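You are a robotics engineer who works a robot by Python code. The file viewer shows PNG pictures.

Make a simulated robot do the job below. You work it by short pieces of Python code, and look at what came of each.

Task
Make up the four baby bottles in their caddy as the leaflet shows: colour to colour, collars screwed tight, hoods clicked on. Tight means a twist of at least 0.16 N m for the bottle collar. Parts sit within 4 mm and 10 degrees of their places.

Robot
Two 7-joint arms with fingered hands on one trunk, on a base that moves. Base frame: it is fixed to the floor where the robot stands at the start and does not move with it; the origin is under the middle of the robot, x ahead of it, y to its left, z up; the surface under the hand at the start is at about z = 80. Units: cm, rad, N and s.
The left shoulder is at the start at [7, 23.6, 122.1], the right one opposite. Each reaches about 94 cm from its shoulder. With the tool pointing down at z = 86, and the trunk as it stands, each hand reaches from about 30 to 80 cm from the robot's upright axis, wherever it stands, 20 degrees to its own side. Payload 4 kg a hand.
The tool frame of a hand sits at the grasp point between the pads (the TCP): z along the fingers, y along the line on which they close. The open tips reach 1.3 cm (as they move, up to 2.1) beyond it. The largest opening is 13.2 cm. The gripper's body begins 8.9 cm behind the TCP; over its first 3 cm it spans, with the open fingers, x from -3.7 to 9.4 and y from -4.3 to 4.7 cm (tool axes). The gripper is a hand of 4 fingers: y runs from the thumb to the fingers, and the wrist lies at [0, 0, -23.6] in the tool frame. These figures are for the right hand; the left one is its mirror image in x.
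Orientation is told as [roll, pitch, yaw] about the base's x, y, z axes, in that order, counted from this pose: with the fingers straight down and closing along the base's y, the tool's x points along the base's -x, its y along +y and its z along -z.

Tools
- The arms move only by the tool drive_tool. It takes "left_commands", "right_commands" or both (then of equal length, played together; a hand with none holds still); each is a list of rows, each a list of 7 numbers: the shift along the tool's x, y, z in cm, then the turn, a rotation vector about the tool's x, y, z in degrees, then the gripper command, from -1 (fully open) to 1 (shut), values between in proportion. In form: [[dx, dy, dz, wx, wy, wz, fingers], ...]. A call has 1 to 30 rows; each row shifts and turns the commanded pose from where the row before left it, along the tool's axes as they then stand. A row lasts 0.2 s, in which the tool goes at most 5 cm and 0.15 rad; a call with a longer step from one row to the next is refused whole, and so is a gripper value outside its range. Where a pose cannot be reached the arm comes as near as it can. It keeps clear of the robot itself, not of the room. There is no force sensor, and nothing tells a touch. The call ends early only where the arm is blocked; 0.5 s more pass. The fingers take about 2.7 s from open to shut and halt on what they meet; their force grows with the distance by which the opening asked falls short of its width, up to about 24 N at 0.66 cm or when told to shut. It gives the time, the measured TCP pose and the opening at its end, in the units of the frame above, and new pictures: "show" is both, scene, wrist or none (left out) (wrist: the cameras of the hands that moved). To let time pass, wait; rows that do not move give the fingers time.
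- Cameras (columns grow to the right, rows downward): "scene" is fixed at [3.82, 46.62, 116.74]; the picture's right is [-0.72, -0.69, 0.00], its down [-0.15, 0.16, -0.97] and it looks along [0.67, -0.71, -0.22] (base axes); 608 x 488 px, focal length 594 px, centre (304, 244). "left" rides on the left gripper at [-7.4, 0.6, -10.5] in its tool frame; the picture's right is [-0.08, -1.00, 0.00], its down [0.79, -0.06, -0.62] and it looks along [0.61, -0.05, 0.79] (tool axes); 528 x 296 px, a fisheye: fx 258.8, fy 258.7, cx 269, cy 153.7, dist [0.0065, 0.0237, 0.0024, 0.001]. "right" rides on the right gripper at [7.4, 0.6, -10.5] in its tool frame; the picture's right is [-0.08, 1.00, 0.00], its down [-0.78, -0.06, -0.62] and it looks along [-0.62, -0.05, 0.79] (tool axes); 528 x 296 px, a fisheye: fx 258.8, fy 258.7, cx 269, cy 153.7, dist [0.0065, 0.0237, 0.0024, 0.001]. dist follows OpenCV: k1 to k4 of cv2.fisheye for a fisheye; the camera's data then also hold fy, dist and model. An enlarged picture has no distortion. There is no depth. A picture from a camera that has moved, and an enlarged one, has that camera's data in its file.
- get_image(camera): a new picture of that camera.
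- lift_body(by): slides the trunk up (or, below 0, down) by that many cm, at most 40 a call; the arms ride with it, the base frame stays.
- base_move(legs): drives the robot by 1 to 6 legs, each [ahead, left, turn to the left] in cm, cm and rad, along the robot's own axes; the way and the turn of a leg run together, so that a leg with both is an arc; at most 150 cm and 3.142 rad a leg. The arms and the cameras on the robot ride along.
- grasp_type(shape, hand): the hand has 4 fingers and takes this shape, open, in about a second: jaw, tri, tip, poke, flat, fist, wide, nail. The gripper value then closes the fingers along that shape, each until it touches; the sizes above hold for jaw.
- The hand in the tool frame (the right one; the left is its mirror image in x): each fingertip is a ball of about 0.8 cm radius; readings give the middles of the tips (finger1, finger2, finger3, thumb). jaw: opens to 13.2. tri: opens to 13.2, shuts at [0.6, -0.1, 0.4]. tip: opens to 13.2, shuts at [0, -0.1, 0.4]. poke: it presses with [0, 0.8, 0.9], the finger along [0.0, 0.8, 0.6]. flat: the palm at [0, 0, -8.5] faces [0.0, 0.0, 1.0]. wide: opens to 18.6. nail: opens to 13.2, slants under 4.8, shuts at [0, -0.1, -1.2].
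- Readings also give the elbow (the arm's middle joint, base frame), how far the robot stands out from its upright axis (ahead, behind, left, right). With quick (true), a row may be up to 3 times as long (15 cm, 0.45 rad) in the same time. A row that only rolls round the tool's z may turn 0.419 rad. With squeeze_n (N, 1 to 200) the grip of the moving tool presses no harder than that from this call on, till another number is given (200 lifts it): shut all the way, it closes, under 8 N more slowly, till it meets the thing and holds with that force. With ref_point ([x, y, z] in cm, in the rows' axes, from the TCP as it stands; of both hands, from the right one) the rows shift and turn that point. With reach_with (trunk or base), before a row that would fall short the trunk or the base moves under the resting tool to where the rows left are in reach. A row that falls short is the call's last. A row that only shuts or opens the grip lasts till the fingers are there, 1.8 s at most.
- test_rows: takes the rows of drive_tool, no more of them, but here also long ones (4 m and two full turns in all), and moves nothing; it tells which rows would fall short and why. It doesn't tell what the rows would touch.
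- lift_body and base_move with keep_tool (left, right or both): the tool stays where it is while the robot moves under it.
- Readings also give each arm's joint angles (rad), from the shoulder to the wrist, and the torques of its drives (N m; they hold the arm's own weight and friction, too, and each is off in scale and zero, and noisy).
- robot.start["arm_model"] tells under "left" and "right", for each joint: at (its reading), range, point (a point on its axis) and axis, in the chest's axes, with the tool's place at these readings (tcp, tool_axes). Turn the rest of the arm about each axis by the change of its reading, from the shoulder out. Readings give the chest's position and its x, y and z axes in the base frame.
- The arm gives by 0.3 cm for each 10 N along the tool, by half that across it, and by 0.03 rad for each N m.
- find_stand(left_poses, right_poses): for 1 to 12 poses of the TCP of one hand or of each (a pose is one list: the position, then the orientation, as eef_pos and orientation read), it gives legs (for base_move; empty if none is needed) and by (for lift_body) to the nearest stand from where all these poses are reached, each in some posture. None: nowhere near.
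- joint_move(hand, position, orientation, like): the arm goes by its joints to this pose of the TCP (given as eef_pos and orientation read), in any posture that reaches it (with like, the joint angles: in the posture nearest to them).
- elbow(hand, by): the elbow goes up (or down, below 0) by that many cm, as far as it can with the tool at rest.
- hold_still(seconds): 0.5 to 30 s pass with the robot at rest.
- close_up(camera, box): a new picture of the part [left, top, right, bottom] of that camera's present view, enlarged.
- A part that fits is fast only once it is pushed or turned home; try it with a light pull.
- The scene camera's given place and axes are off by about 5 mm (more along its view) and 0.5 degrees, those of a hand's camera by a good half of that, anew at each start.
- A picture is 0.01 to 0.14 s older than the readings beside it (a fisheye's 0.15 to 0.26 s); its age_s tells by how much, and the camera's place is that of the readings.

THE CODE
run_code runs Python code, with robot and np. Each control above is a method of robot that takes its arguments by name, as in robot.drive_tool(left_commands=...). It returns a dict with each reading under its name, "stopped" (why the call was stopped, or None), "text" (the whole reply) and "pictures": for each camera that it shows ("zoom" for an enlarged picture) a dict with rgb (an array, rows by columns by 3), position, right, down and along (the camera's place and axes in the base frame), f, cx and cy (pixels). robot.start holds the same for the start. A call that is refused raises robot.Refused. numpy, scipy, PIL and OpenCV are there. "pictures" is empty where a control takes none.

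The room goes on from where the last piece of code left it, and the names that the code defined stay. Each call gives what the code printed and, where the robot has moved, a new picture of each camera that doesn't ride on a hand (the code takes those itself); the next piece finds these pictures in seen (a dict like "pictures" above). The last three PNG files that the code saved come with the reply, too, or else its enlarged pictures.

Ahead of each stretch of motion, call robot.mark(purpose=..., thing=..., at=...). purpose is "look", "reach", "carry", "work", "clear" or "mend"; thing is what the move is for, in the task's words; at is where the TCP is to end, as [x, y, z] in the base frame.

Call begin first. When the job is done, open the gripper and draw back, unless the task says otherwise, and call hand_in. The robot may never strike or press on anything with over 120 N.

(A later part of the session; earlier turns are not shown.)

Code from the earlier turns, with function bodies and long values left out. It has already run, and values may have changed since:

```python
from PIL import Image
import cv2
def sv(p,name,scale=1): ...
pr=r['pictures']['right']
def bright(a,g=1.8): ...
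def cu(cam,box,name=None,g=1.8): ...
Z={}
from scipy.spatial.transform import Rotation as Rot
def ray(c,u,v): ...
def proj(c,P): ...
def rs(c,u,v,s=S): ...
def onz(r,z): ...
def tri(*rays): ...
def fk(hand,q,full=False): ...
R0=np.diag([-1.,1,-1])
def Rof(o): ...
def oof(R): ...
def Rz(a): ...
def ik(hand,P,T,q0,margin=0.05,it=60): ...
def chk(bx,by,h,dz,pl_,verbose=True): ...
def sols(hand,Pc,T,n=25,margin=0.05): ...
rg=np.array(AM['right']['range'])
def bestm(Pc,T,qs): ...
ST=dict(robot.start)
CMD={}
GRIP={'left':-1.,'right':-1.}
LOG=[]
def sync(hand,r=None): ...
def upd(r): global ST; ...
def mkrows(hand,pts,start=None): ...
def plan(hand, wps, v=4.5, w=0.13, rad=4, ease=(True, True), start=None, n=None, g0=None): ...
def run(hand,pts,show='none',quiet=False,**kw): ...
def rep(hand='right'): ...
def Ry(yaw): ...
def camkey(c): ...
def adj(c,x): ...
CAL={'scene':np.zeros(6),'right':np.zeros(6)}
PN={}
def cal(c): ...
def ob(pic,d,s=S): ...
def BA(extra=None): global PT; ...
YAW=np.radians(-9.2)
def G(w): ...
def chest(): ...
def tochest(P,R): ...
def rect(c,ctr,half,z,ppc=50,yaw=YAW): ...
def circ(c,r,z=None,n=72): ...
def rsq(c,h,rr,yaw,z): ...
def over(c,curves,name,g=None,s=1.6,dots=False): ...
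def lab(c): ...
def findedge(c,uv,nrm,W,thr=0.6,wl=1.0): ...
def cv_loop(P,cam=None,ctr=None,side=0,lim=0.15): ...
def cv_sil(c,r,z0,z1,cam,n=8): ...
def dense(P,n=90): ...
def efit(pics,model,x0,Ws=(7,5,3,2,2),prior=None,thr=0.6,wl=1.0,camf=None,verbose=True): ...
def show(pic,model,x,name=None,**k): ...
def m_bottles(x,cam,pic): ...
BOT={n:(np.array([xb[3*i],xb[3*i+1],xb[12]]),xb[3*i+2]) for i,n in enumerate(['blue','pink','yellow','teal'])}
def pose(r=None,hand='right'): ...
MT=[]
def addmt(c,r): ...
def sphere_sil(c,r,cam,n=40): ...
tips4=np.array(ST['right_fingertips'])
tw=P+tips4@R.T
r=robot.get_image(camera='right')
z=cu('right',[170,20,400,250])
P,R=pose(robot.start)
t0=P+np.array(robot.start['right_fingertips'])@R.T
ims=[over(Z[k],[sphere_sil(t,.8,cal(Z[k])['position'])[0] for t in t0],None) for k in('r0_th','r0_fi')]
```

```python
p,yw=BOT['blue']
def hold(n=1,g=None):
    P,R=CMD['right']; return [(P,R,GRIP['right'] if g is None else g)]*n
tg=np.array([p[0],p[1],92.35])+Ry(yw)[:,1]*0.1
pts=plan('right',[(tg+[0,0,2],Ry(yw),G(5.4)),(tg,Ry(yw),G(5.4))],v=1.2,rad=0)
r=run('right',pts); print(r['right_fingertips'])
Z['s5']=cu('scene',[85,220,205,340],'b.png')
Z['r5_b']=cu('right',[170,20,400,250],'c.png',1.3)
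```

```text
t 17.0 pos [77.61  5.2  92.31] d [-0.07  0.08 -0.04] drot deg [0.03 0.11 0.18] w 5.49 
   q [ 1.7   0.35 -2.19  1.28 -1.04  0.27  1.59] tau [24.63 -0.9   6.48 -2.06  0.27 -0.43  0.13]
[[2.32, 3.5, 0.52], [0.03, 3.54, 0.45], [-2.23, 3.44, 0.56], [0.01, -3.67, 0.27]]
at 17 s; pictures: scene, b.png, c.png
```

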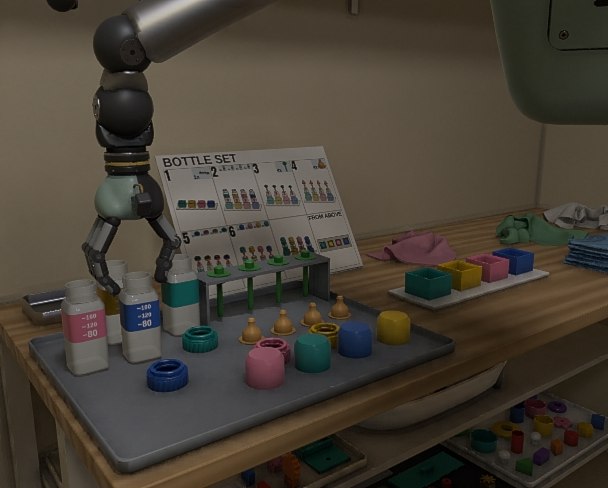

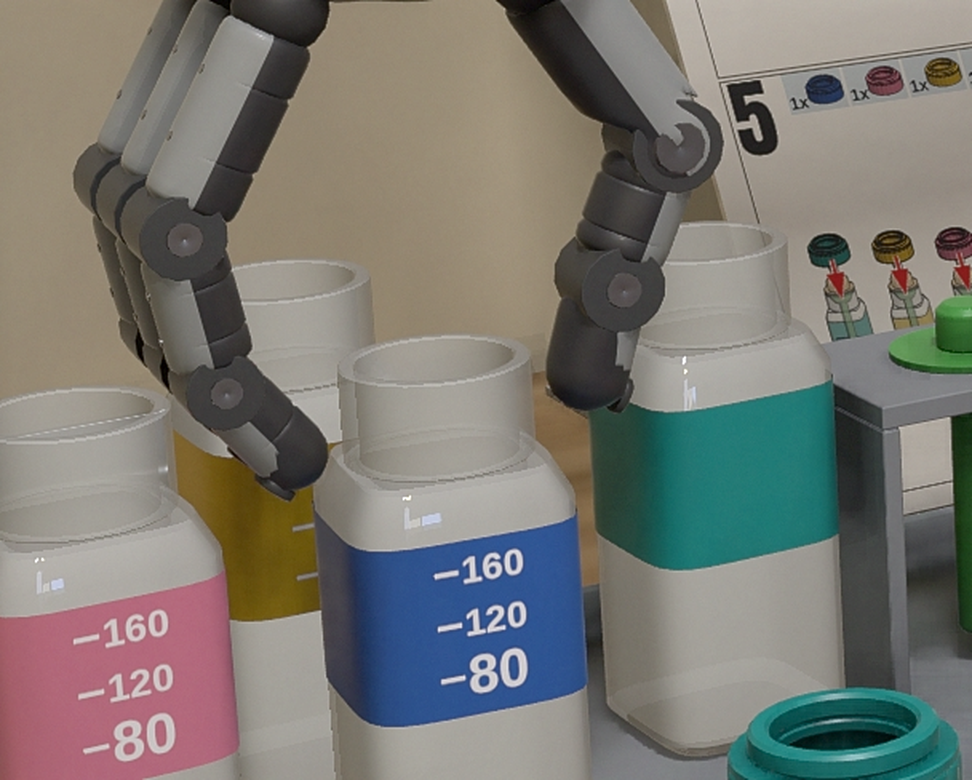

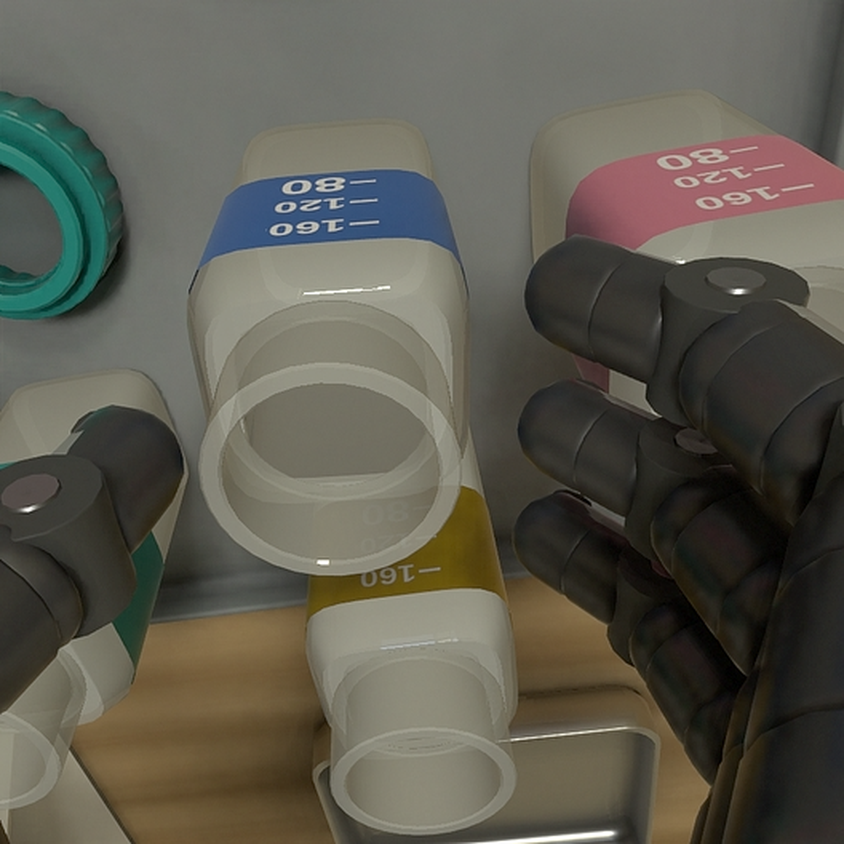

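```python
addmt(Z['r5_b'],ST); ST5=ST
MTP=np.array([7.41,0.6,-10.55]); MTR=Rot.from_rotvec(np.mean([m[1] for m in MT],0)).as_matrix()
def toolcam(c,x=None):
    d=dict(c); d['position']=MTP; d['right'],d['down'],d['along']=MTR.T; return adj(d,CAL['right'] if x is None else x)
def m_bottle(x,cam,pic,up=1):
    # x: mouth centre, yaw, tilt about x, y
    R=Rot.from_rotvec([x[4],x[5],0]).as_matrix()@(np.eye(3) if up>0 else R0); cl=R.T@(cam-x[:3]); o=np.zeros(3)
    cs=[cv_loop(circ(o,2.05,n=70)),cv_loop(circ(o,1.7,n=70))]+[cv_loop(dense(rsq(o,2.54,1.2,x[3],-d),140),cl,side=1,lim=.25) for d in(3.373,7.365)]
    return [(x[:3]+P@R.T,T@R.T,m) for P,T,m in cs]
mbt=lambda x,cam,pic:m_bottle(x,cam,pic,-1)
xt=efit([Z['r5_b']],mbt,[0,-.25,-.5,0,0,0],camf=lambda c,x:toolcam(c),prior=[9,9,9,9,1e-3,1e-3],Ws=(10,7,5,3,2))
xw=efit([Z['r5_b']],m_bottle,[*p,yw,0,0],prior=[9,9,9,9,1e-3,1e-3],Ws=(10,7,5,3,2))
print('implied TCP',p-Ry(yw)@xt[:3],'cmd',CMD['right'][0],ST['right_eef_pos'])
def tipfit(pic,cc,c0,r,dirn,span=75):
    def m(x,cam,pic):
        P,T,N=sphere_sil(x[:3],x[3],cam,80); dd=np.array(dirn,float); v=(x[:3]-cam)/np.linalg.norm(x[:3]-cam); dd=dd-v*(dd@v); dd/=np.linalg.norm(dd)
        return [(P,T,N@dd>np.cos(np.radians(span)))]
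    return efit([pic],m,[*c0,r],camf=lambda c,x:cc,prior=[.5,.5,.5,.3],Ws=(10,7,5,3,2))
tp=np.array(ST['right_fingertips']); print(tp)
for i in range(4): tipfit(Z['r5_b'],toolcam(Z['r5_b']),tp[i]+[0,.1*(i<3),0],.8+.1*(i==3),[0,-1,.4] if i<3 else [0,1,1.2])
```

```text
fit [-0.087 -0.19  -0.508 -0.005 -0.    -0.001] n 212 inl 0.88 med 0.25
  fit [77.634  4.914 92.895 -0.258  0.    -0.001] n 212 inl 0.89 med 0.23
implied TCP [77.62  5.23 92.37] cmd [77.68  5.12 92.35] [77.61, 5.2, 92.31]
[[ 2.32  3.5   0.52]
 [ 0.03  3.54  0.45]
 [-2.23  3.44  0.56]
 [ 0.01 -3.67  0.27]]
  fit [2.253 3.68  0.469 0.792] n 33 inl 0.97 med 0.06
  fit [-0.053  3.644  0.4    0.765] n 34 inl 1.00 med 0.25
  fit [-2.387  3.718  0.369  0.813] n 33 inl 1.00 med 0.37
  fit [-0.051 -3.667  0.209  0.982] n 33 inl 0.97 med 0.20
at 17 s; pictures: none, as the robot has not moved
```

```python
P,R=CMD['right']; P2=P-R[:,1]*0.2
r=run('right',[(P2,R,G(5.0)),(P2,R,1.0)],squeeze_n=10); print(r['right_fingertips'])
Z['s6']=cu('scene',[85,220,205,340],'b.png')
Z['r6_b']=cu('right',[170,20,400,250],'c.png',1.3)
xt=efit([Z['r6_b']],mbt,xt+[0,.2,0,0,0,0],camf=lambda c,x:toolcam(c),prior=[9,9,9,9,1,1],Ws=(10,7,5,3,2))
```

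```text
t 18.7 pos [77.62  4.92 92.26] d [-0.01 -0.   -0.09] drot deg [0.03 0.11 0.18] w 3.31 
   q [ 1.7   0.36 -2.19  1.28 -1.04  0.27  1.59] tau [24.75 -1.    6.53 -2.19  0.14 -0.32  0.12]
[[2.3, 1.91, 0.5], [-0.02, 2.71, 0.49], [-2.35, 1.93, 0.51], [-0.04, -3.03, 0.42]]
  fit [-0.023  0.105 -0.645 -0.009 -0.009 -0.004] n 209 inl 0.89 med 0.25
at 19 s; pictures: scene, b.png, c.png
```

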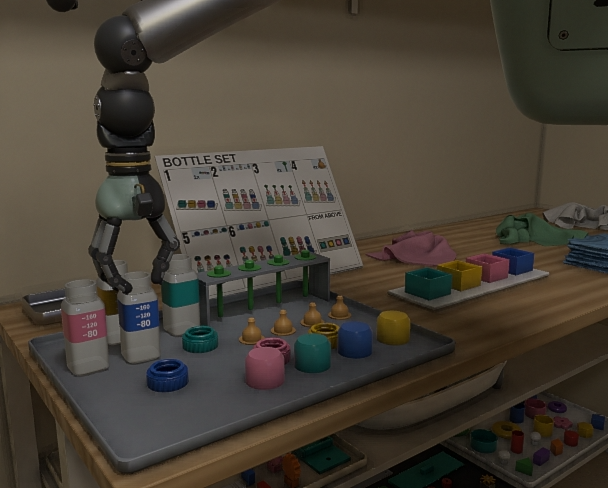

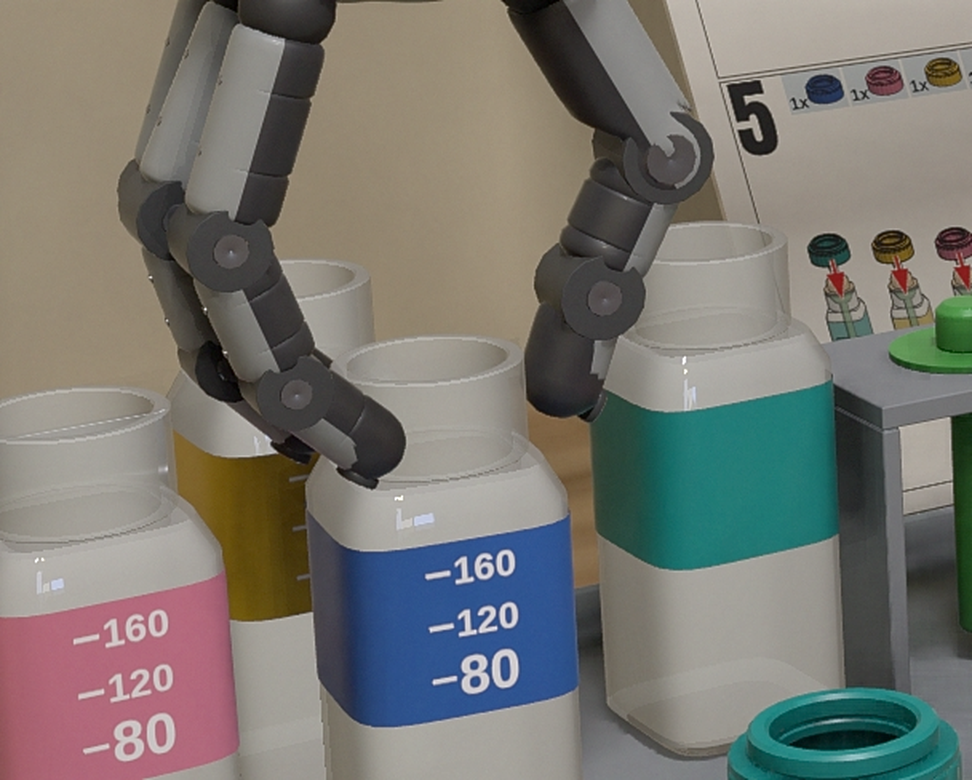

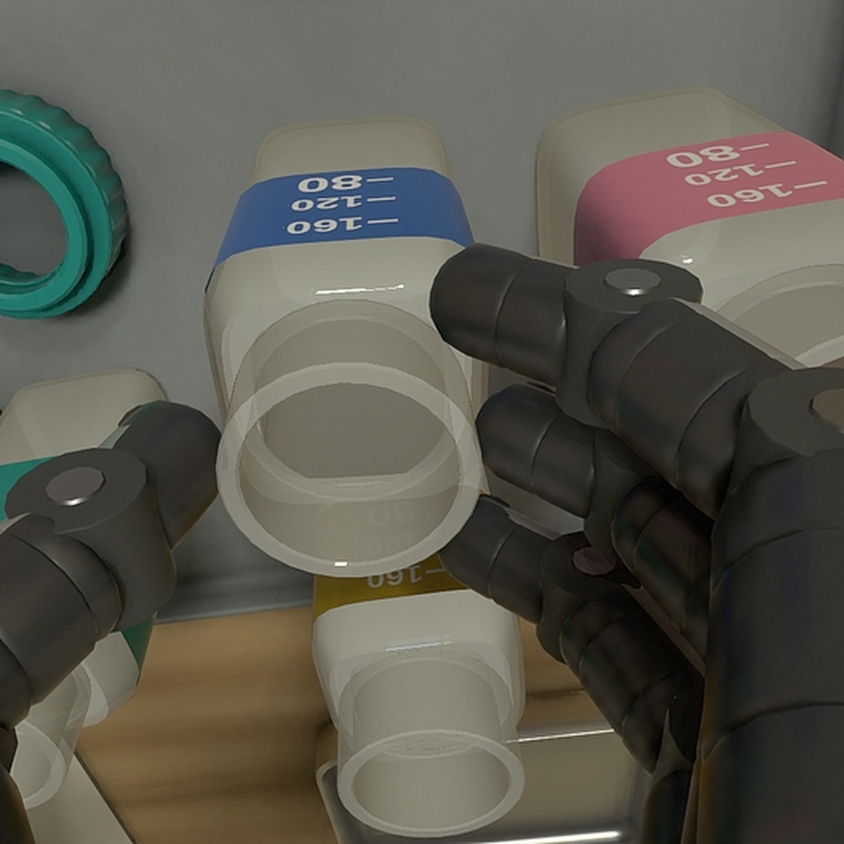

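```python
ctr=lambda k:np.mean([PT[k+a] for a in('NL','NR','FL','FR')],0)
POCK={'teal':ctr('t'),'yellow':ctr('y'),'blue':ctr('b')}; POCK['pink']=(POCK['yellow']+POCK['blue'])/2; print(POCK)
P,R=CMD['right']; q=POCK['blue']
def safe(pts,**k):
    for i in range(0,1):
        rows=mkrows('right',pts if len(pts)<=30 else [pts[j] for j in np.linspace(0,len(pts)-1,30).round().astype(int)])
        t=robot.test_rows(right_commands=rows)['text']
        if 'every row is in reach' not in t: print(t); raise Exception('not in reach')
    return run('right',pts,**k)
pts=plan('right',[(P+[0,0,7],R,1),([69,-2,100],Ry(YAW),1),([q[0]+1,q[1]+6,100],Ry(YAW),1),([q[0],q[1],98.4],Ry(YAW),1)],v=4.2,rad=4)
print(len(pts))
robot.mark(purpose='carry',thing='blue bottle',at=[q[0],q[1],93])
r=safe(pts+[pts[-1]]); print(r['right_fingertips'],r['chest position'])
Z['s7']=cu('scene',[455,160,575,290],'b.png')
Z['r7_b']=cu('right',[160,0,400,240],'c.png',1.3)
Z['r7']=robot.get_image(camera='right')['pictures']['right']; sv(Z['r7'],'a.png',2); ST7=ST
```

```text
{'teal': array([ 62.69, -47.69,  85.07]), 'yellow': array([ 61.25, -56.59,  85.07]), 'blue': array([ 58.43, -74.4 ,  85.07]), 'pink': array([ 59.84, -65.5 ,  85.07])}
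25
right hand would fall short: row 13, 14, 15, 16, 17, 18, 19, 20, 21, 22, 23, 24, 25 (row 13: joint 3, 5 at its end (1 is at the shoulder); short by 2.2 cm and 0.0 rad; another posture of the arm reaches the last pose; with reach_with the robot looks for a place from which the rows are in reach)
right fingertips at the last pose, as now bent (base frame): [[56.4, -72.2, 97.9], [58.9, -71.6, 97.9], [61.0, -73.0, 97.9], [58.0, -77.3, 98.0]]
Traceback (most recent call last):
  File "code30", line 14, in <module>
    r=safe(pts+[pts[-1]]); print(r['right_fingertips'],r['chest position'])
  File "code30", line 9, in safe
    if 'every row is in reach' not in t: print(t); raise Exception('not in reach')
                                                   ^^^^^^^^^^^^^^^^^^^^^^^^^^^^^^^
Exception: not in reach
at 19 s; pictures: scene
```

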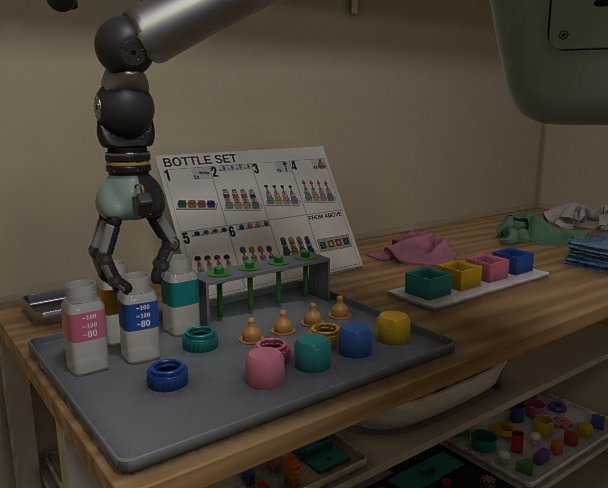

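```python
def nullsweep(Pc,T,q,steps=70,ds=0.06):
    # follow the self-motion both ways, ignoring limits
    out={}
    for sg in(1,-1):
        qq=q.copy(); prev=None; L=[]
        for i in range(steps):
            for _ in range(3):
                p,t,pts_,axs=fk('right',qq,True); e=np.r_[(Pc-p)/30,Rot.from_matrix(T@t.T).as_rotvec()]; J=np.r_[np.cross(axs,p-pts_).T/30,axs.T]; qq=qq+np.linalg.pinv(J)@e
            L.append((qq.copy(),pts_[3].copy())); n=np.linalg.svd(J)[2][-1]
            if prev is None: n=n*sg*np.sign(n[0]+1e-9)
            elif n@prev<0: n=-n
            prev=n; qq=qq+ds*n
        out[sg]=L
    return out[-1][::-1]+out[1][1:]
def freeik(Pc,T,q):
    qq=np.array(q,float)
    for _ in range(30):
        p,t,pts_,axs=fk('right',qq,True); e=np.r_[(Pc-p)/30,Rot.from_matrix(T@t.T).as_rotvec()]; J=np.r_[np.cross(axs,p-pts_).T/30,axs.T]; d=np.linalg.pinv(J)@e; qq=qq+d*min(1,.3/abs(d).max())
    return qq
import matplotlib; matplotlib.use('Agg'); import matplotlib.pyplot as plt
fig,ax=plt.subplots(1,3,figsize=(15,6))
for a,dz in zip(ax,(0,6,11)):
    qq=np.array(ST['right_joint angles'])
    for i,(P_,R_,g) in enumerate(pts):
        Pc,T=tochest(P_-[0,0,dz],R_); qq=freeik(Pc,T,qq); L=nullsweep(Pc,T,qq)
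        Q=np.array([l[0] for l in L]); m=np.minimum(Q-rg[:,0],rg[:,1]-Q)[:,:6].min(1)
        a.scatter(np.full(len(Q),i+1),Q[:,0],c=np.clip(m,-.01,.6),cmap='viridis',vmin=0,vmax=.6,s=np.where(m>0,30,1)); qq=Q[np.argmax(m)]
    a.set_title('trunk +%d'%dz); a.set_ylabel('j1'); a.set_ylim(-1.3,3.1)
plt.savefig('a.png',dpi=70)
```

```text
Traceback (most recent call last):
  File "code31", line 21, in <module>
    import matplotlib; matplotlib.use('Agg'); import matplotlib.pyplot as plt
    ^^^^^^^^^^^^^^^^^
ModuleNotFoundError: No module named 'matplotlib'
at 19 s; pictures: none, as the robot has not moved
```

```python
def fmap(pts,dzs,name='a.png'):
    ims=[]
    for dz in dzs:
        im=np.full((620,30+len(pts)*16,3),255,'uint8'); qq=np.array(ST['right_joint angles'])
        for v in(-1,0,1,2,3): cv2.putText(im,str(v),(2,int(600-(v+1.3)*135)),0,.4,(0,0,0)); 
        for i,(P_,R_,g) in enumerate(pts):
            Pc,T=tochest(P_-[0,0,dz],R_); qq=freeik(Pc,T,qq); L=nullsweep(Pc,T,qq)
            Q=np.array([l[0] for l in L]); m=np.minimum(Q-rg[:,0],rg[:,1]-Q)[:,:6].min(1)
            for q_,mm in zip(Q,m):
                col=cv2.applyColorMap(np.uint8([[np.clip(mm/.6,0,1)*255]]),cv2.COLORMAP_VIRIDIS)[0,0][::-1]
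                cv2.circle(im,(25+16*i,int(600-(q_[0]+1.3)*135)),5 if mm>0 else 1,tuple(int(c) for c in col) if mm>0 else (255,0,0),-1)
            qq=Q[np.argmax(m)]
        ims.append(im)
    Image.fromarray(np.hstack(ims)).save(name)
fmap(pts,(0,6,11))
print([tuple(p[0].round(0)) for p in pts[::4]])
```

```text
[(np.float64(78.0), np.float64(5.0), np.float64(94.0)), (np.float64(70.0), np.float64(-1.0), np.float64(100.0)), (np.float64(67.0), np.float64(-17.0), np.float64(100.0)), (np.float64(65.0), np.float64(-33.0), np.float64(100.0)), (np.float64(62.0), np.float64(-49.0), np.float64(100.0)), (np.float64(60.0), np.float64(-65.0), np.float64(100.0)), (np.float64(58.0), np.float64(-74.0), np.float64(98.0))]
at 19 s; pictures: a.png
```

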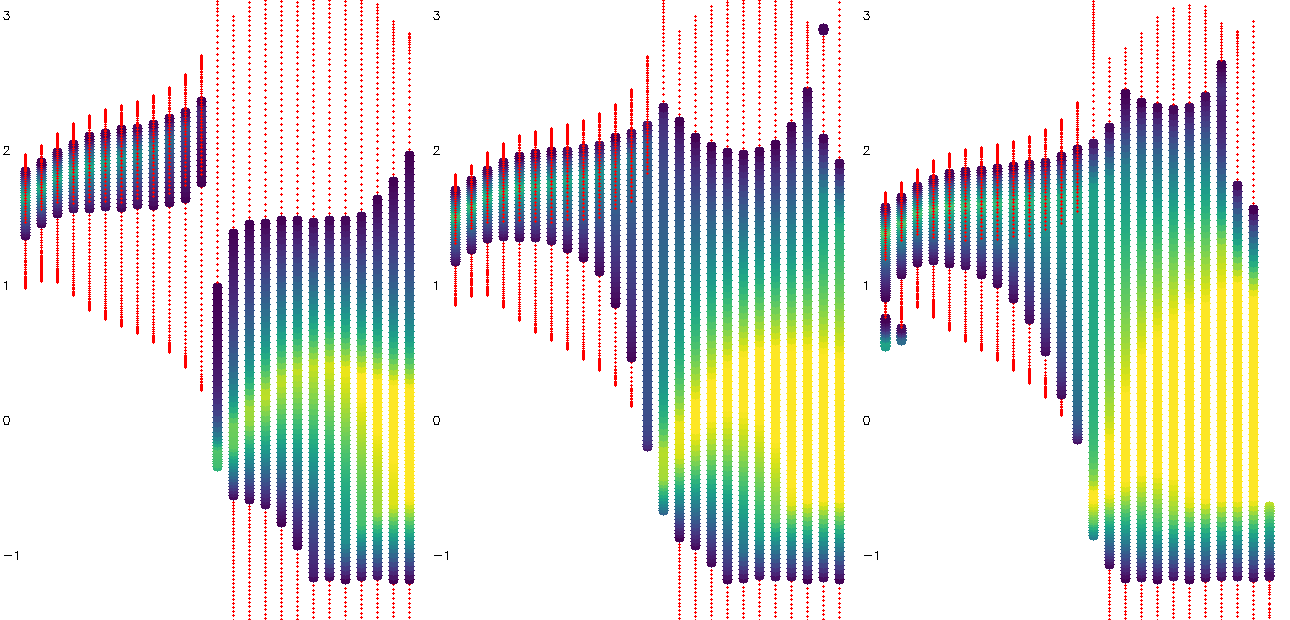

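```python
def tilt(az,deg,yaw=YAW):
    d=np.array([np.cos(az),np.sin(az),0]); return Rot.from_rotvec(np.cross([0,0,-1.],d)*np.radians(deg)).as_matrix()@Ry(yaw)
def test(pts):
    rows=mkrows('right',pts if len(pts)<=30 else [pts[j] for j in np.linspace(0,len(pts)-1,30).round().astype(int)])
    return robot.test_rows(right_commands=rows)['text'].split('\n')[0]
P,R=CMD['right']; q=POCK['blue']
for az in(0,45,90):
  for dg in(10,18):
    pts=plan('right',[(P+[0,0,7],R,1),([69,-2,99.5],Ry(YAW),1),([66,-28,99.5],tilt(np.radians(az),dg),1),([63.5,-42,99.5],tilt(np.radians(az),dg),1),([q[0]+1,q[1]+6,99.5],Ry(YAW),1),([q[0],q[1],98.4],Ry(YAW),1),([q[0],q[1],92.9],Ry(YAW),1)],v=4.2,rad=4)
    print(az,dg,test(pts)[:230])
pts=plan('right',[(P+[0,0,7],R,1),([69,-2,99.5],Ry(YAW),1),([66,-28,99.5],tilt(np.radians(45),15),1),([63.5,-42,99.5],tilt(np.radians(45),15),1),([q[0]+1,q[1]+6,99.5],Ry(YAW),1),([q[0],q[1],98.4],Ry(YAW),1),([q[0],q[1],92.9],Ry(YAW),1)],v=4.2,rad=4)
fmap(pts,(0,))
```

```text
0 10 every row is in reach
0 18 every row is in reach
45 10 every row is in reach
45 18 every row is in reach
90 10 every row is in reach
90 18 every row is in reach
at 19 s; pictures: scene, a.png
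```

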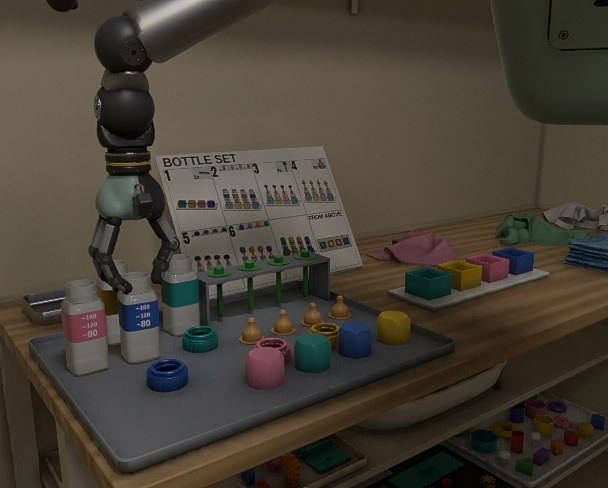

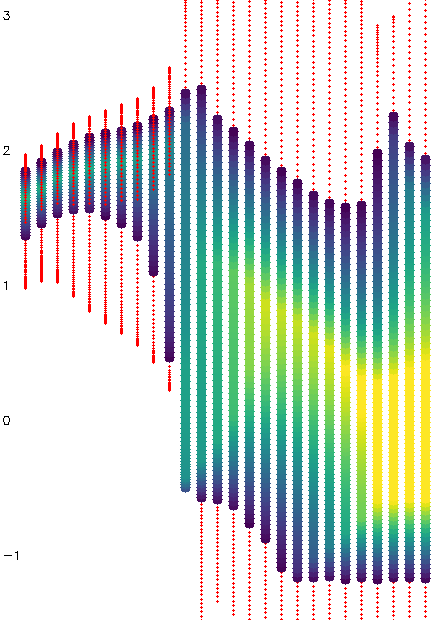

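```python
TL=tilt(np.radians(70),13)
pts=plan('right',[(P+[0,0,7],R,1),([69,-2,99.5],Ry(YAW),1),([66,-26,99.5],TL,1),([63.5,-42,99.5],TL,1),([q[0]+1,q[1]+6,99.5],Ry(YAW),1),([q[0],q[1],98.4],Ry(YAW),1)],v=4.2,rad=4)
robot.mark(purpose='carry',thing='blue bottle',at=[q[0],q[1],93])
r=safe(pts+[pts[-1]]); print(r['right_fingertips'],r['chest position'])
Z['s7']=cu('scene',[455,160,575,290],'b.png')
Z['r7_b']=cu('right',[160,0,400,240],'c.png',1.3)
Z['r7']=robot.get_image(camera='right')['pictures']['right']; sv(Z['r7'],'a.png',2); ST7=ST
```

```text
t 24.8 pos [ 58.57 -74.37  98.56] d [0.14 0.03 0.16] drot deg [-0.12 -0.04 -0.14] w 2.79 
   q [ 0.87  1.75 -1.43  0.81 -1.22  0.46 -0.3 ] tau [ 2.57 16.78  4.95 -3.31  0.09 -0.42  0.14]
[[2.31, 1.23, 0.53], [0.07, 2.71, 0.53], [-2.24, 1.34, 0.45], [-0.04, -2.85, 0.44]] [13.49, -0.99, 134.07]
at 25 s; pictures: scene, b.png, c.png, a.png
```

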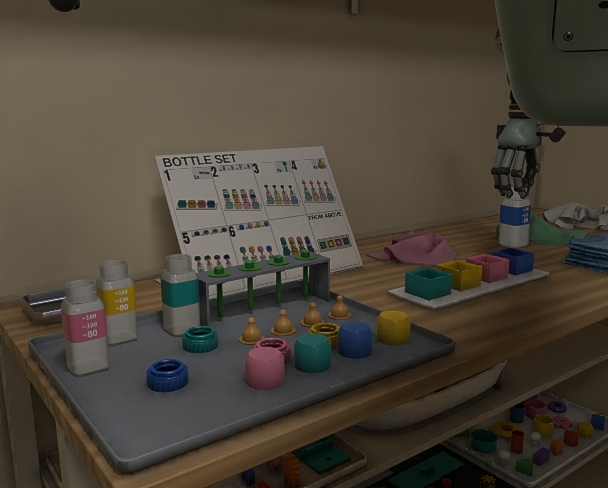

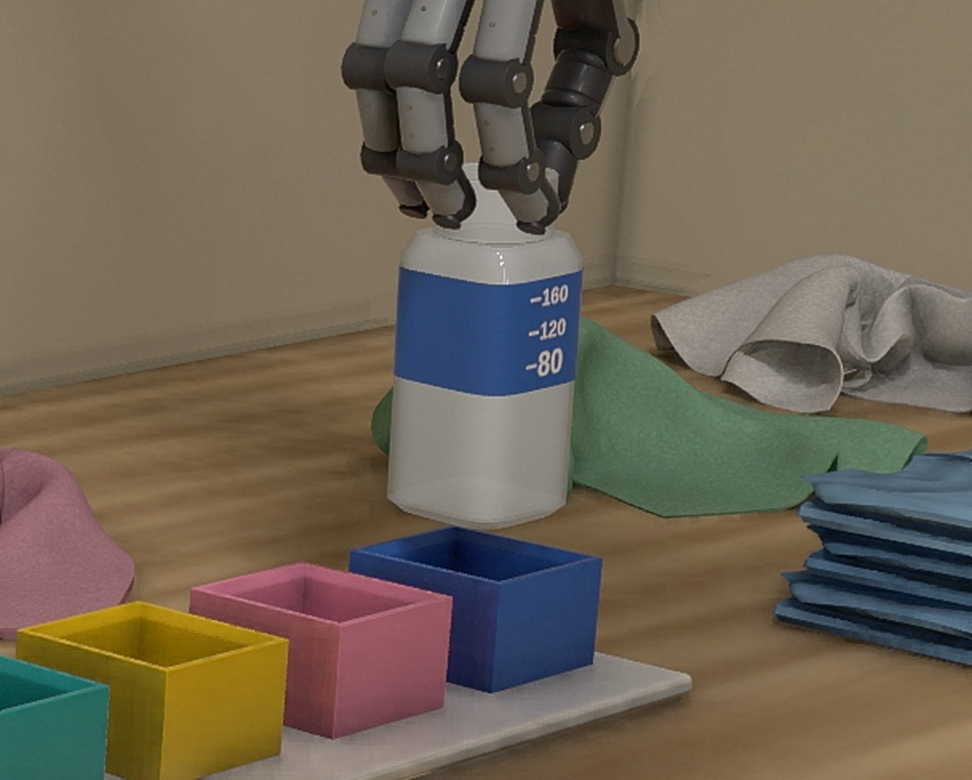

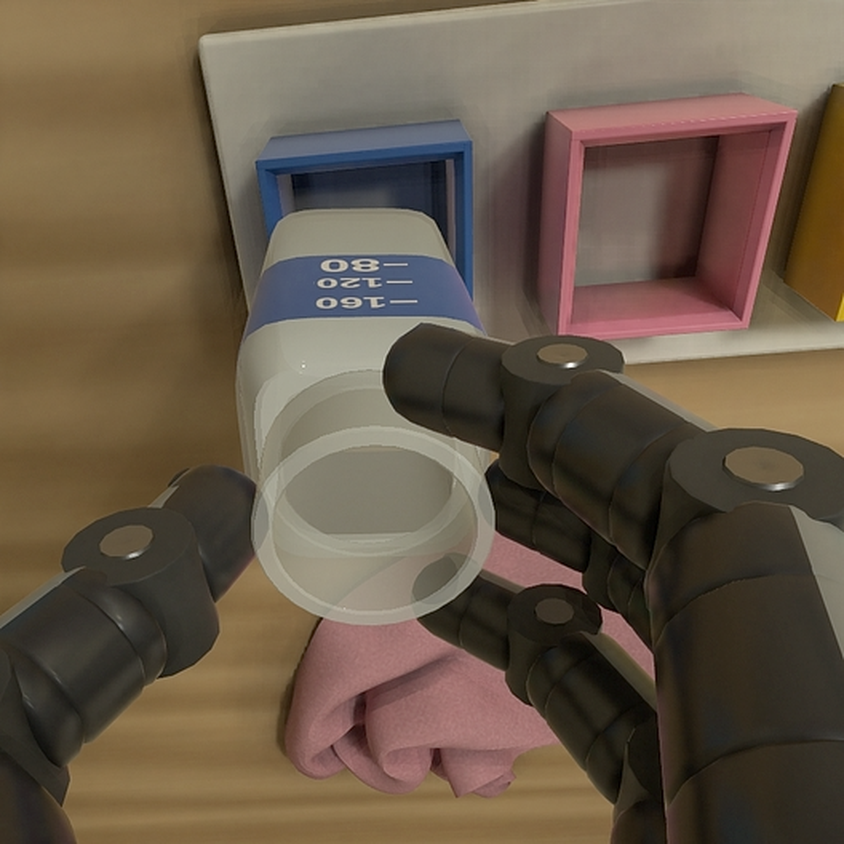

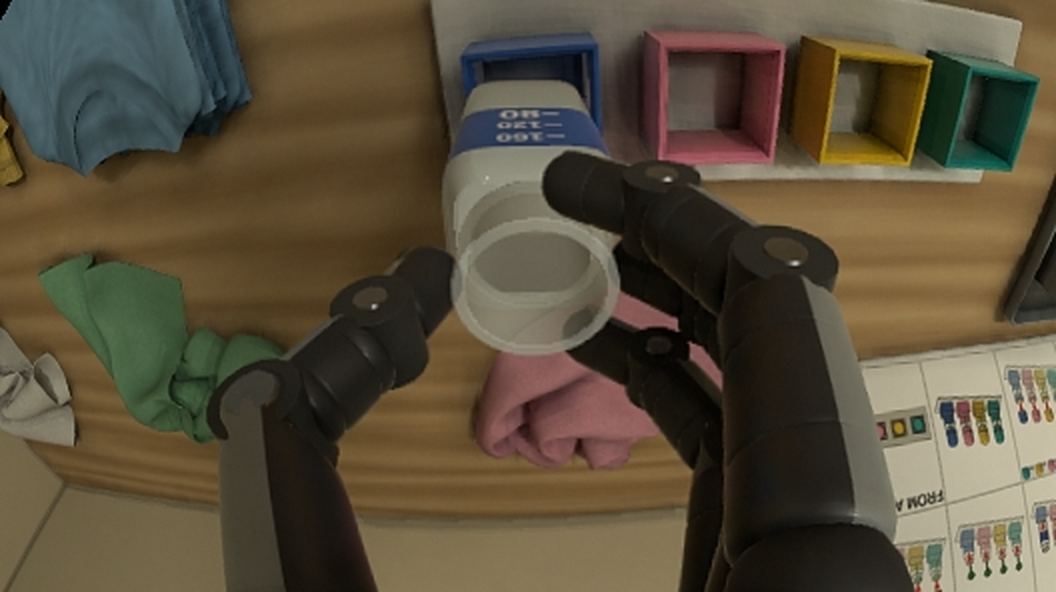

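```python
addmt(Z['r7_b'],ST7)
Z['r7_c']=cu('right',[310,0,528,110])
ob('r7_b',{'bNL':(472,139),'bNR':(256,161),'pNL':(798,111),'pNR':(571,131),'pFL':(747,328),'pFR':(557,335),'bNLb':(459,120),'bNRb':(272,137),'pNLb':(742,94),'pNRb':(548,111)})
ob('s7',{'pNL':(339,623),'pNR':(452,596),'pFL':(190,587),'pFR':(304,563),'pNLb':(334,738),'pNRb':(445,708),'bNL':(498,585),'bNR':(602,559),'bFL':(350,549),'bFR':(458,527),'bNLb':(491,692),'bNRb':(593,665)})
SD=BA()
def line(a,b,n=14,vis=True):
    u=np.linspace(.08,.92,n)[:,None]; return (a+u*(b-a),np.tile(b-a,(n,1))/np.linalg.norm(b-a),np.full(n,bool(vis)))
def pocket(x,i): return np.array([x[0],x[1],x[2]])+Rz(x[3])@[0,-(i-1.5)*x[4],0]
def m_caddy(x,cam,pic,which=range(4)):
    h,dp=x[5:7]; cs=[]
    for i in which:
        c=pocket(x,i); K=[c+Rz(x[3])@[a*h,b*h,0] for a,b in((1,1),(-1,1),(-1,-1),(1,-1))]
        vis=[((K[j]+K[(j+1)%4])/2-c)@(cam-K[j])>0 for j in range(4)]
        for j in range(4):
            a,b=K[j],K[(j+1)%4]
            cs+=[line(a,b,vis=not vis[j]),line(a-[0,0,dp],b-[0,0,dp],vis=vis[j]),line(a,a-[0,0,dp],8,vis=vis[j]!=vis[j-1])]
    return cs
c0=(ctr('t')+ctr('b'))/2
XC=efit([Z[k] for k in('s_c1','s_c2','r0_teal','r0_blue','r7_b','r7_c')],m_caddy,[*c0,YAW,9.0,3.1,3.92],Ws=(5,3,2,2))
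print(np.degrees(XC[3]))
show(Z['s_c2'],m_caddy,XC,'a.png');show(Z['r7_b'],m_caddy,XC,'b.png');show(Z['r7_c'],m_caddy,XC,'c.png');
```

```text
scene [-0.28  0.21 -0.04] [-0.26 -0.5   0.12] sd [0.25 0.29 0.25] [0.1  0.1  0.08]
right [ 0.25  0.08 -0.02] [-0.03 -0.06  0.29] sd [0.2  0.22 0.24] [0.13 0.09 0.08]
rms 0.56586876013667 [('r0_leaf', 'T4', array([0.5, 1.6])), ('r3_v', 'rkNL', array([-0.3, -2.2])), ('r3_v', 'Cp', array([-2.3, -0. ])), ('s_caddy', 'bNL', array([1. , 1.7]))]
  fit [ 60.449 -60.918  85.203  -0.161   8.995   3.111   3.985] n 837 inl 0.85 med 0.45
-9.226359135447025
at 25 s; pictures: a.png, b.png, c.png
```

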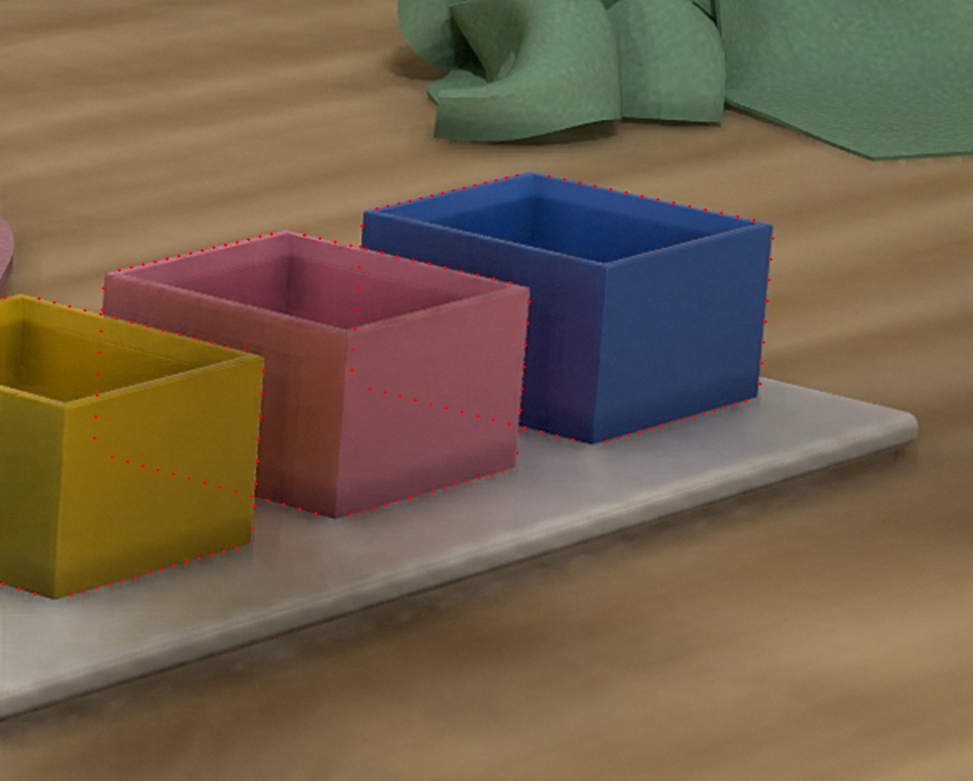

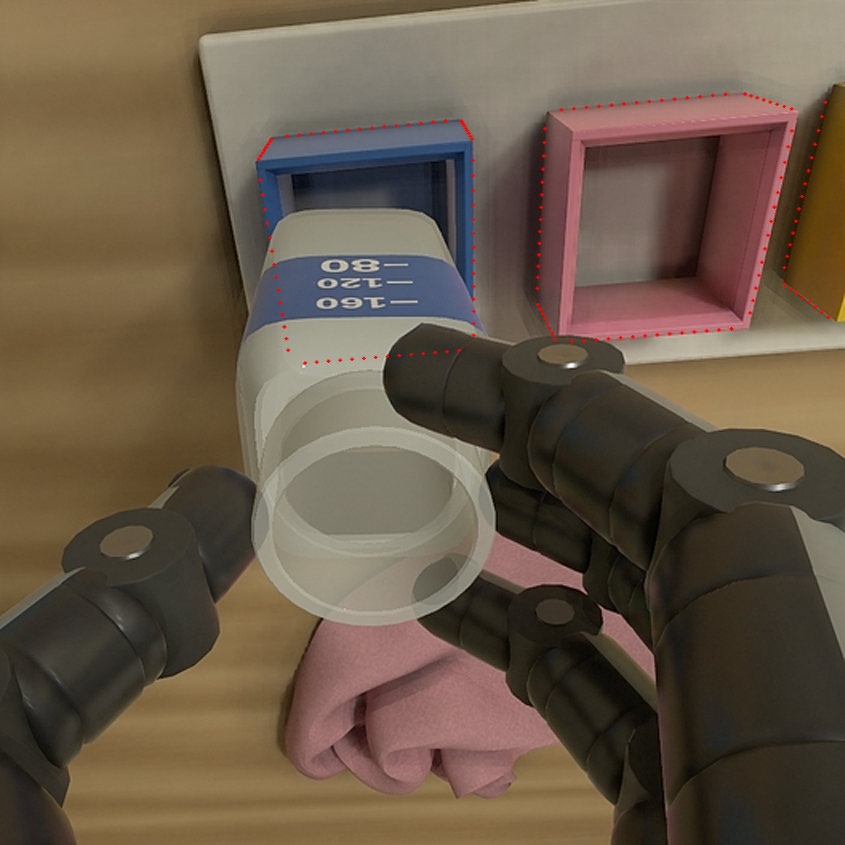

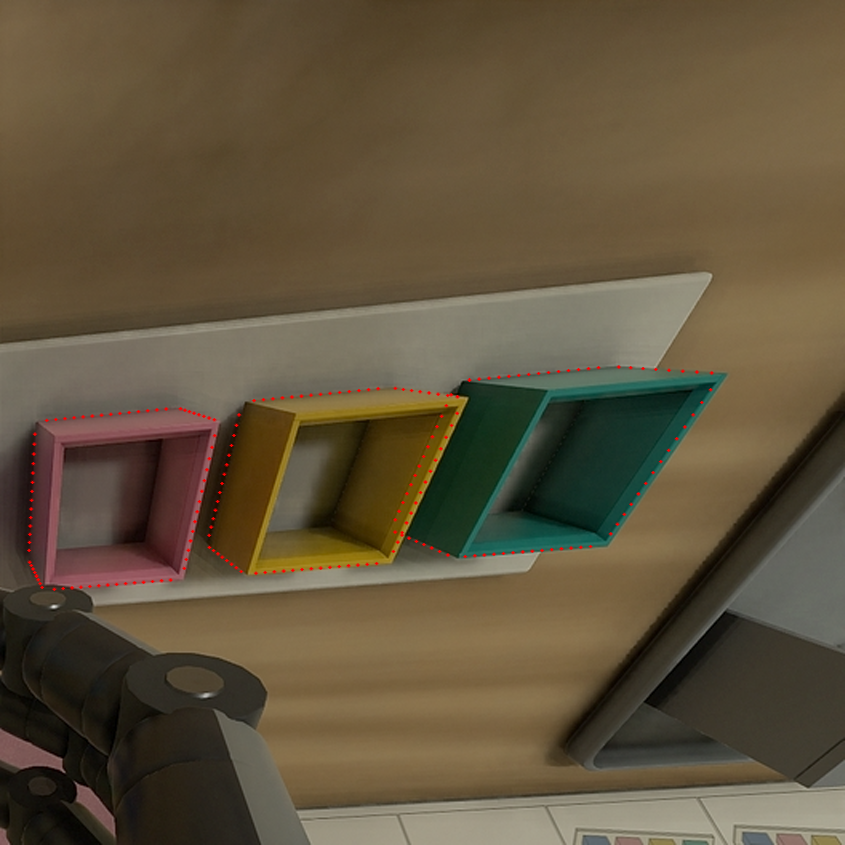

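```python
COL=['teal','yellow','pink','blue']; POCK={n:pocket(XC,i) for i,n in enumerate(COL)}; YAW=XC[3]; print(POCK)
def m_bottle(x,cam,pic,up=1):
    R=Rot.from_rotvec([x[4],x[5],0]).as_matrix()@(np.eye(3) if up>0 else R0); cl=R.T@(cam-x[:3]); o=np.zeros(3); sc_=camkey(pic)=='scene'
    cs=[] if sc_ else [cv_loop(circ(o,2.05,n=70)),cv_loop(circ(o,1.7,n=70))]
    cs+=[cv_loop(dense(rsq(o,2.54,1.2,x[3],-d),140),cl,side=1,lim=.25) for d in(3.373,7.365)]
    if sc_:
        for h,z0,z1 in((2.54,-3.6,-7.1),(2.5,-7.7,-11.6)):
            L=rsq(o,h,1.2,x[3],0); v=-cl[:2]/np.linalg.norm(cl[:2]); d=L[:,:2]-cl[:2]; a=(d[:,0]*v[1]-d[:,1]*v[0])/(d@v)
            for j in(a.argmin(),a.argmax()): cs.append(line(L[j]+[0,0,z0],L[j]+[0,0,z1],16))
    return [(x[:3]+P@R.T,T@R.T,m) for P,T,m in cs]
def camdyn(c,x): return cal(c) if camkey(c)=='scene' else adj(c,CAL['right']+x[:6])
def reloc(pics,model,xm,Ws=(6,4,3,2)):
    x=efit(pics,lambda x,cam,pic:model(xm,cam,pic),np.zeros(6),camf=camdyn,prior=[.1,.1,.1,.0015,.0015,.0015],Ws=Ws)
    PN[camkey(pics[0])]=x; return x
reloc([Z['r7_b'],Z['r7_c']],m_caddy,XC)
P,R=CMD['right']
xw=efit([Z['r7_b'],Z['s7']],m_bottle,[*(P+[0,0,.6]),YAW-.06,0,0],Ws=(12,9,7,5,3,2,2))
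def bottom(x,d=12.3): return x[:3]+Rot.from_rotvec([x[4],x[5],0]).apply([0,0,-d])
print('yaw err',np.degrees(xw[3]-YAW),'tilt',np.degrees(xw[4:]),'bottom',bottom(xw)-POCK['blue'],'mouth-TCP',xw[:3]-P)
show(Z['s7'],m_bottle,xw,'a.png');show(Z['r7_b'],m_bottle,xw,'b.png');
xt=efit([Z['r7_b']],mbt,[0,0,-.6,-.06,0,0],camf=lambda c,x:toolcam(c),Ws=(12,9,7,5,3,2,2))
```

```text
{'teal': array([ 62.61, -47.6 ,  85.2 ]), 'yellow': array([ 61.17, -56.48,  85.2 ]), 'pink': array([ 59.73, -65.36,  85.2 ]), 'blue': array([ 58.29, -74.24,  85.2 ])}
  fit [ 0.049 -0.089  0.242 -0.    -0.001 -0.002] n 343 inl 0.97 med 0.25
  fit [ 58.616 -74.216  99.013  -0.244  -0.051  -0.008] n 407 inl 0.83 med 0.32
yaw err -4.771914174645569 tilt [-2.94 -0.46] bottom [ 0.43 -0.61  1.53] mouth-TCP [0.19 0.19 0.61]
  fit [-0.091  0.208 -0.553 -0.083  0.044 -0.012] n 211 inl 0.91 med 0.25
at 25 s; pictures: a.png, b.png
```

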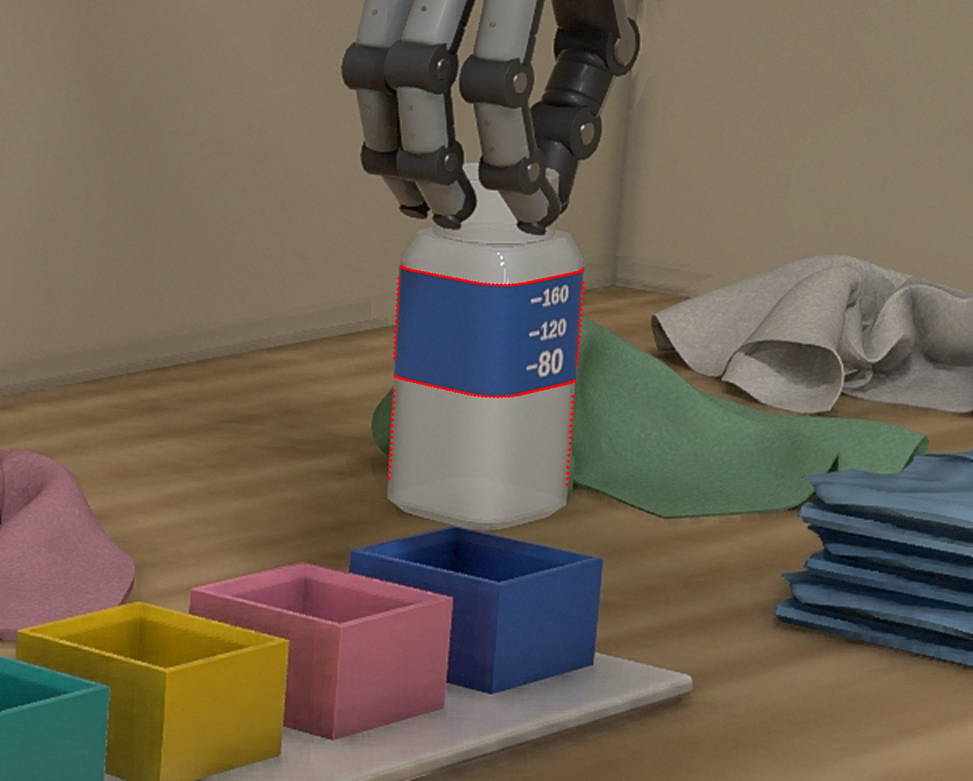

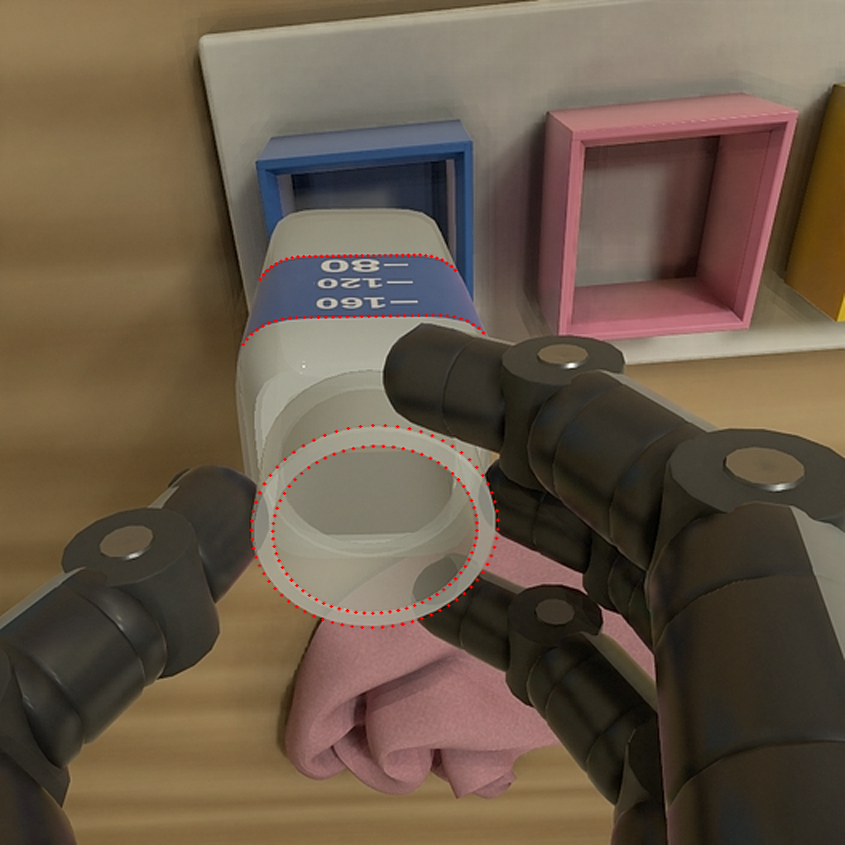

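```python
def corr(xpos,Robj,goal,Rgoal):
    P,R=CMD['right']; D=Rgoal@Robj.T
    return np.array(goal)+D@(P-xpos),D@R
def Rb(x): return Rot.from_rotvec([x[4],x[5],0]).as_matrix()@Rz(x[3])
q=POCK['blue']
Pn,Rn=corr(xw[:3],Rb(xw),q+[0,0,12.3+0.3],Rz(YAW))
r=run('right',plan('right',[(Pn,Rn,1)],v=1,w=.06)+[(Pn,Rn,1)])
def look_bottle(name,x0,sbox):
    a=cu('right',[160,0,400,240]); c=cu('right',[310,0,528,110]) if name!='teal' else cu('right',[20,0,238,110]); s=cu('scene',sbox); addmt(a,ST)
    reloc([a,c],m_caddy,XC)
    x=efit([a,s],m_bottle,x0,Ws=(12,9,7,5,3,2,2)); k=round((x[3]-YAW)/(np.pi/2))
    print('yaw err',np.degrees(x[3]-YAW-k*np.pi/2).round(1),'tilt',np.degrees(x[4:]),'bottom',bottom(x)-POCK[name],'mouth',x[:3])
    show(s,m_bottle,x,'a.png');show(a,m_bottle,x,'b.png'); return x
xw=look_bottle('blue',[*(q+[0,0,12.6]),YAW,0,0],[455,160,575,290])
```

```text
t 26.3 pos [ 58.08 -74.49  97.16] d [-0.03 -0.08 -0.02] drot deg [ 0.05  0.21 -0.01] w 2.78 
   q [ 0.75  1.64 -1.36  0.6  -1.28  0.56 -0.51] tau [ 2.76 19.29  3.19 -3.48  0.11 -0.27  0.11]
  fit [ 0.215  0.04   0.22  -0.    -0.005  0.004] n 349 inl 0.90 med 0.26
  fit [ 58.369 -74.269  97.726  -0.161  -0.      0.004] n 406 inl 0.92 med 0.26
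yaw err -0.0 tilt [-0.    0.21] bottom [ 0.04 -0.03  0.22] mouth [ 58.37 -74.27  97.73]
at 26 s; pictures: scene, a.png, b.png
```

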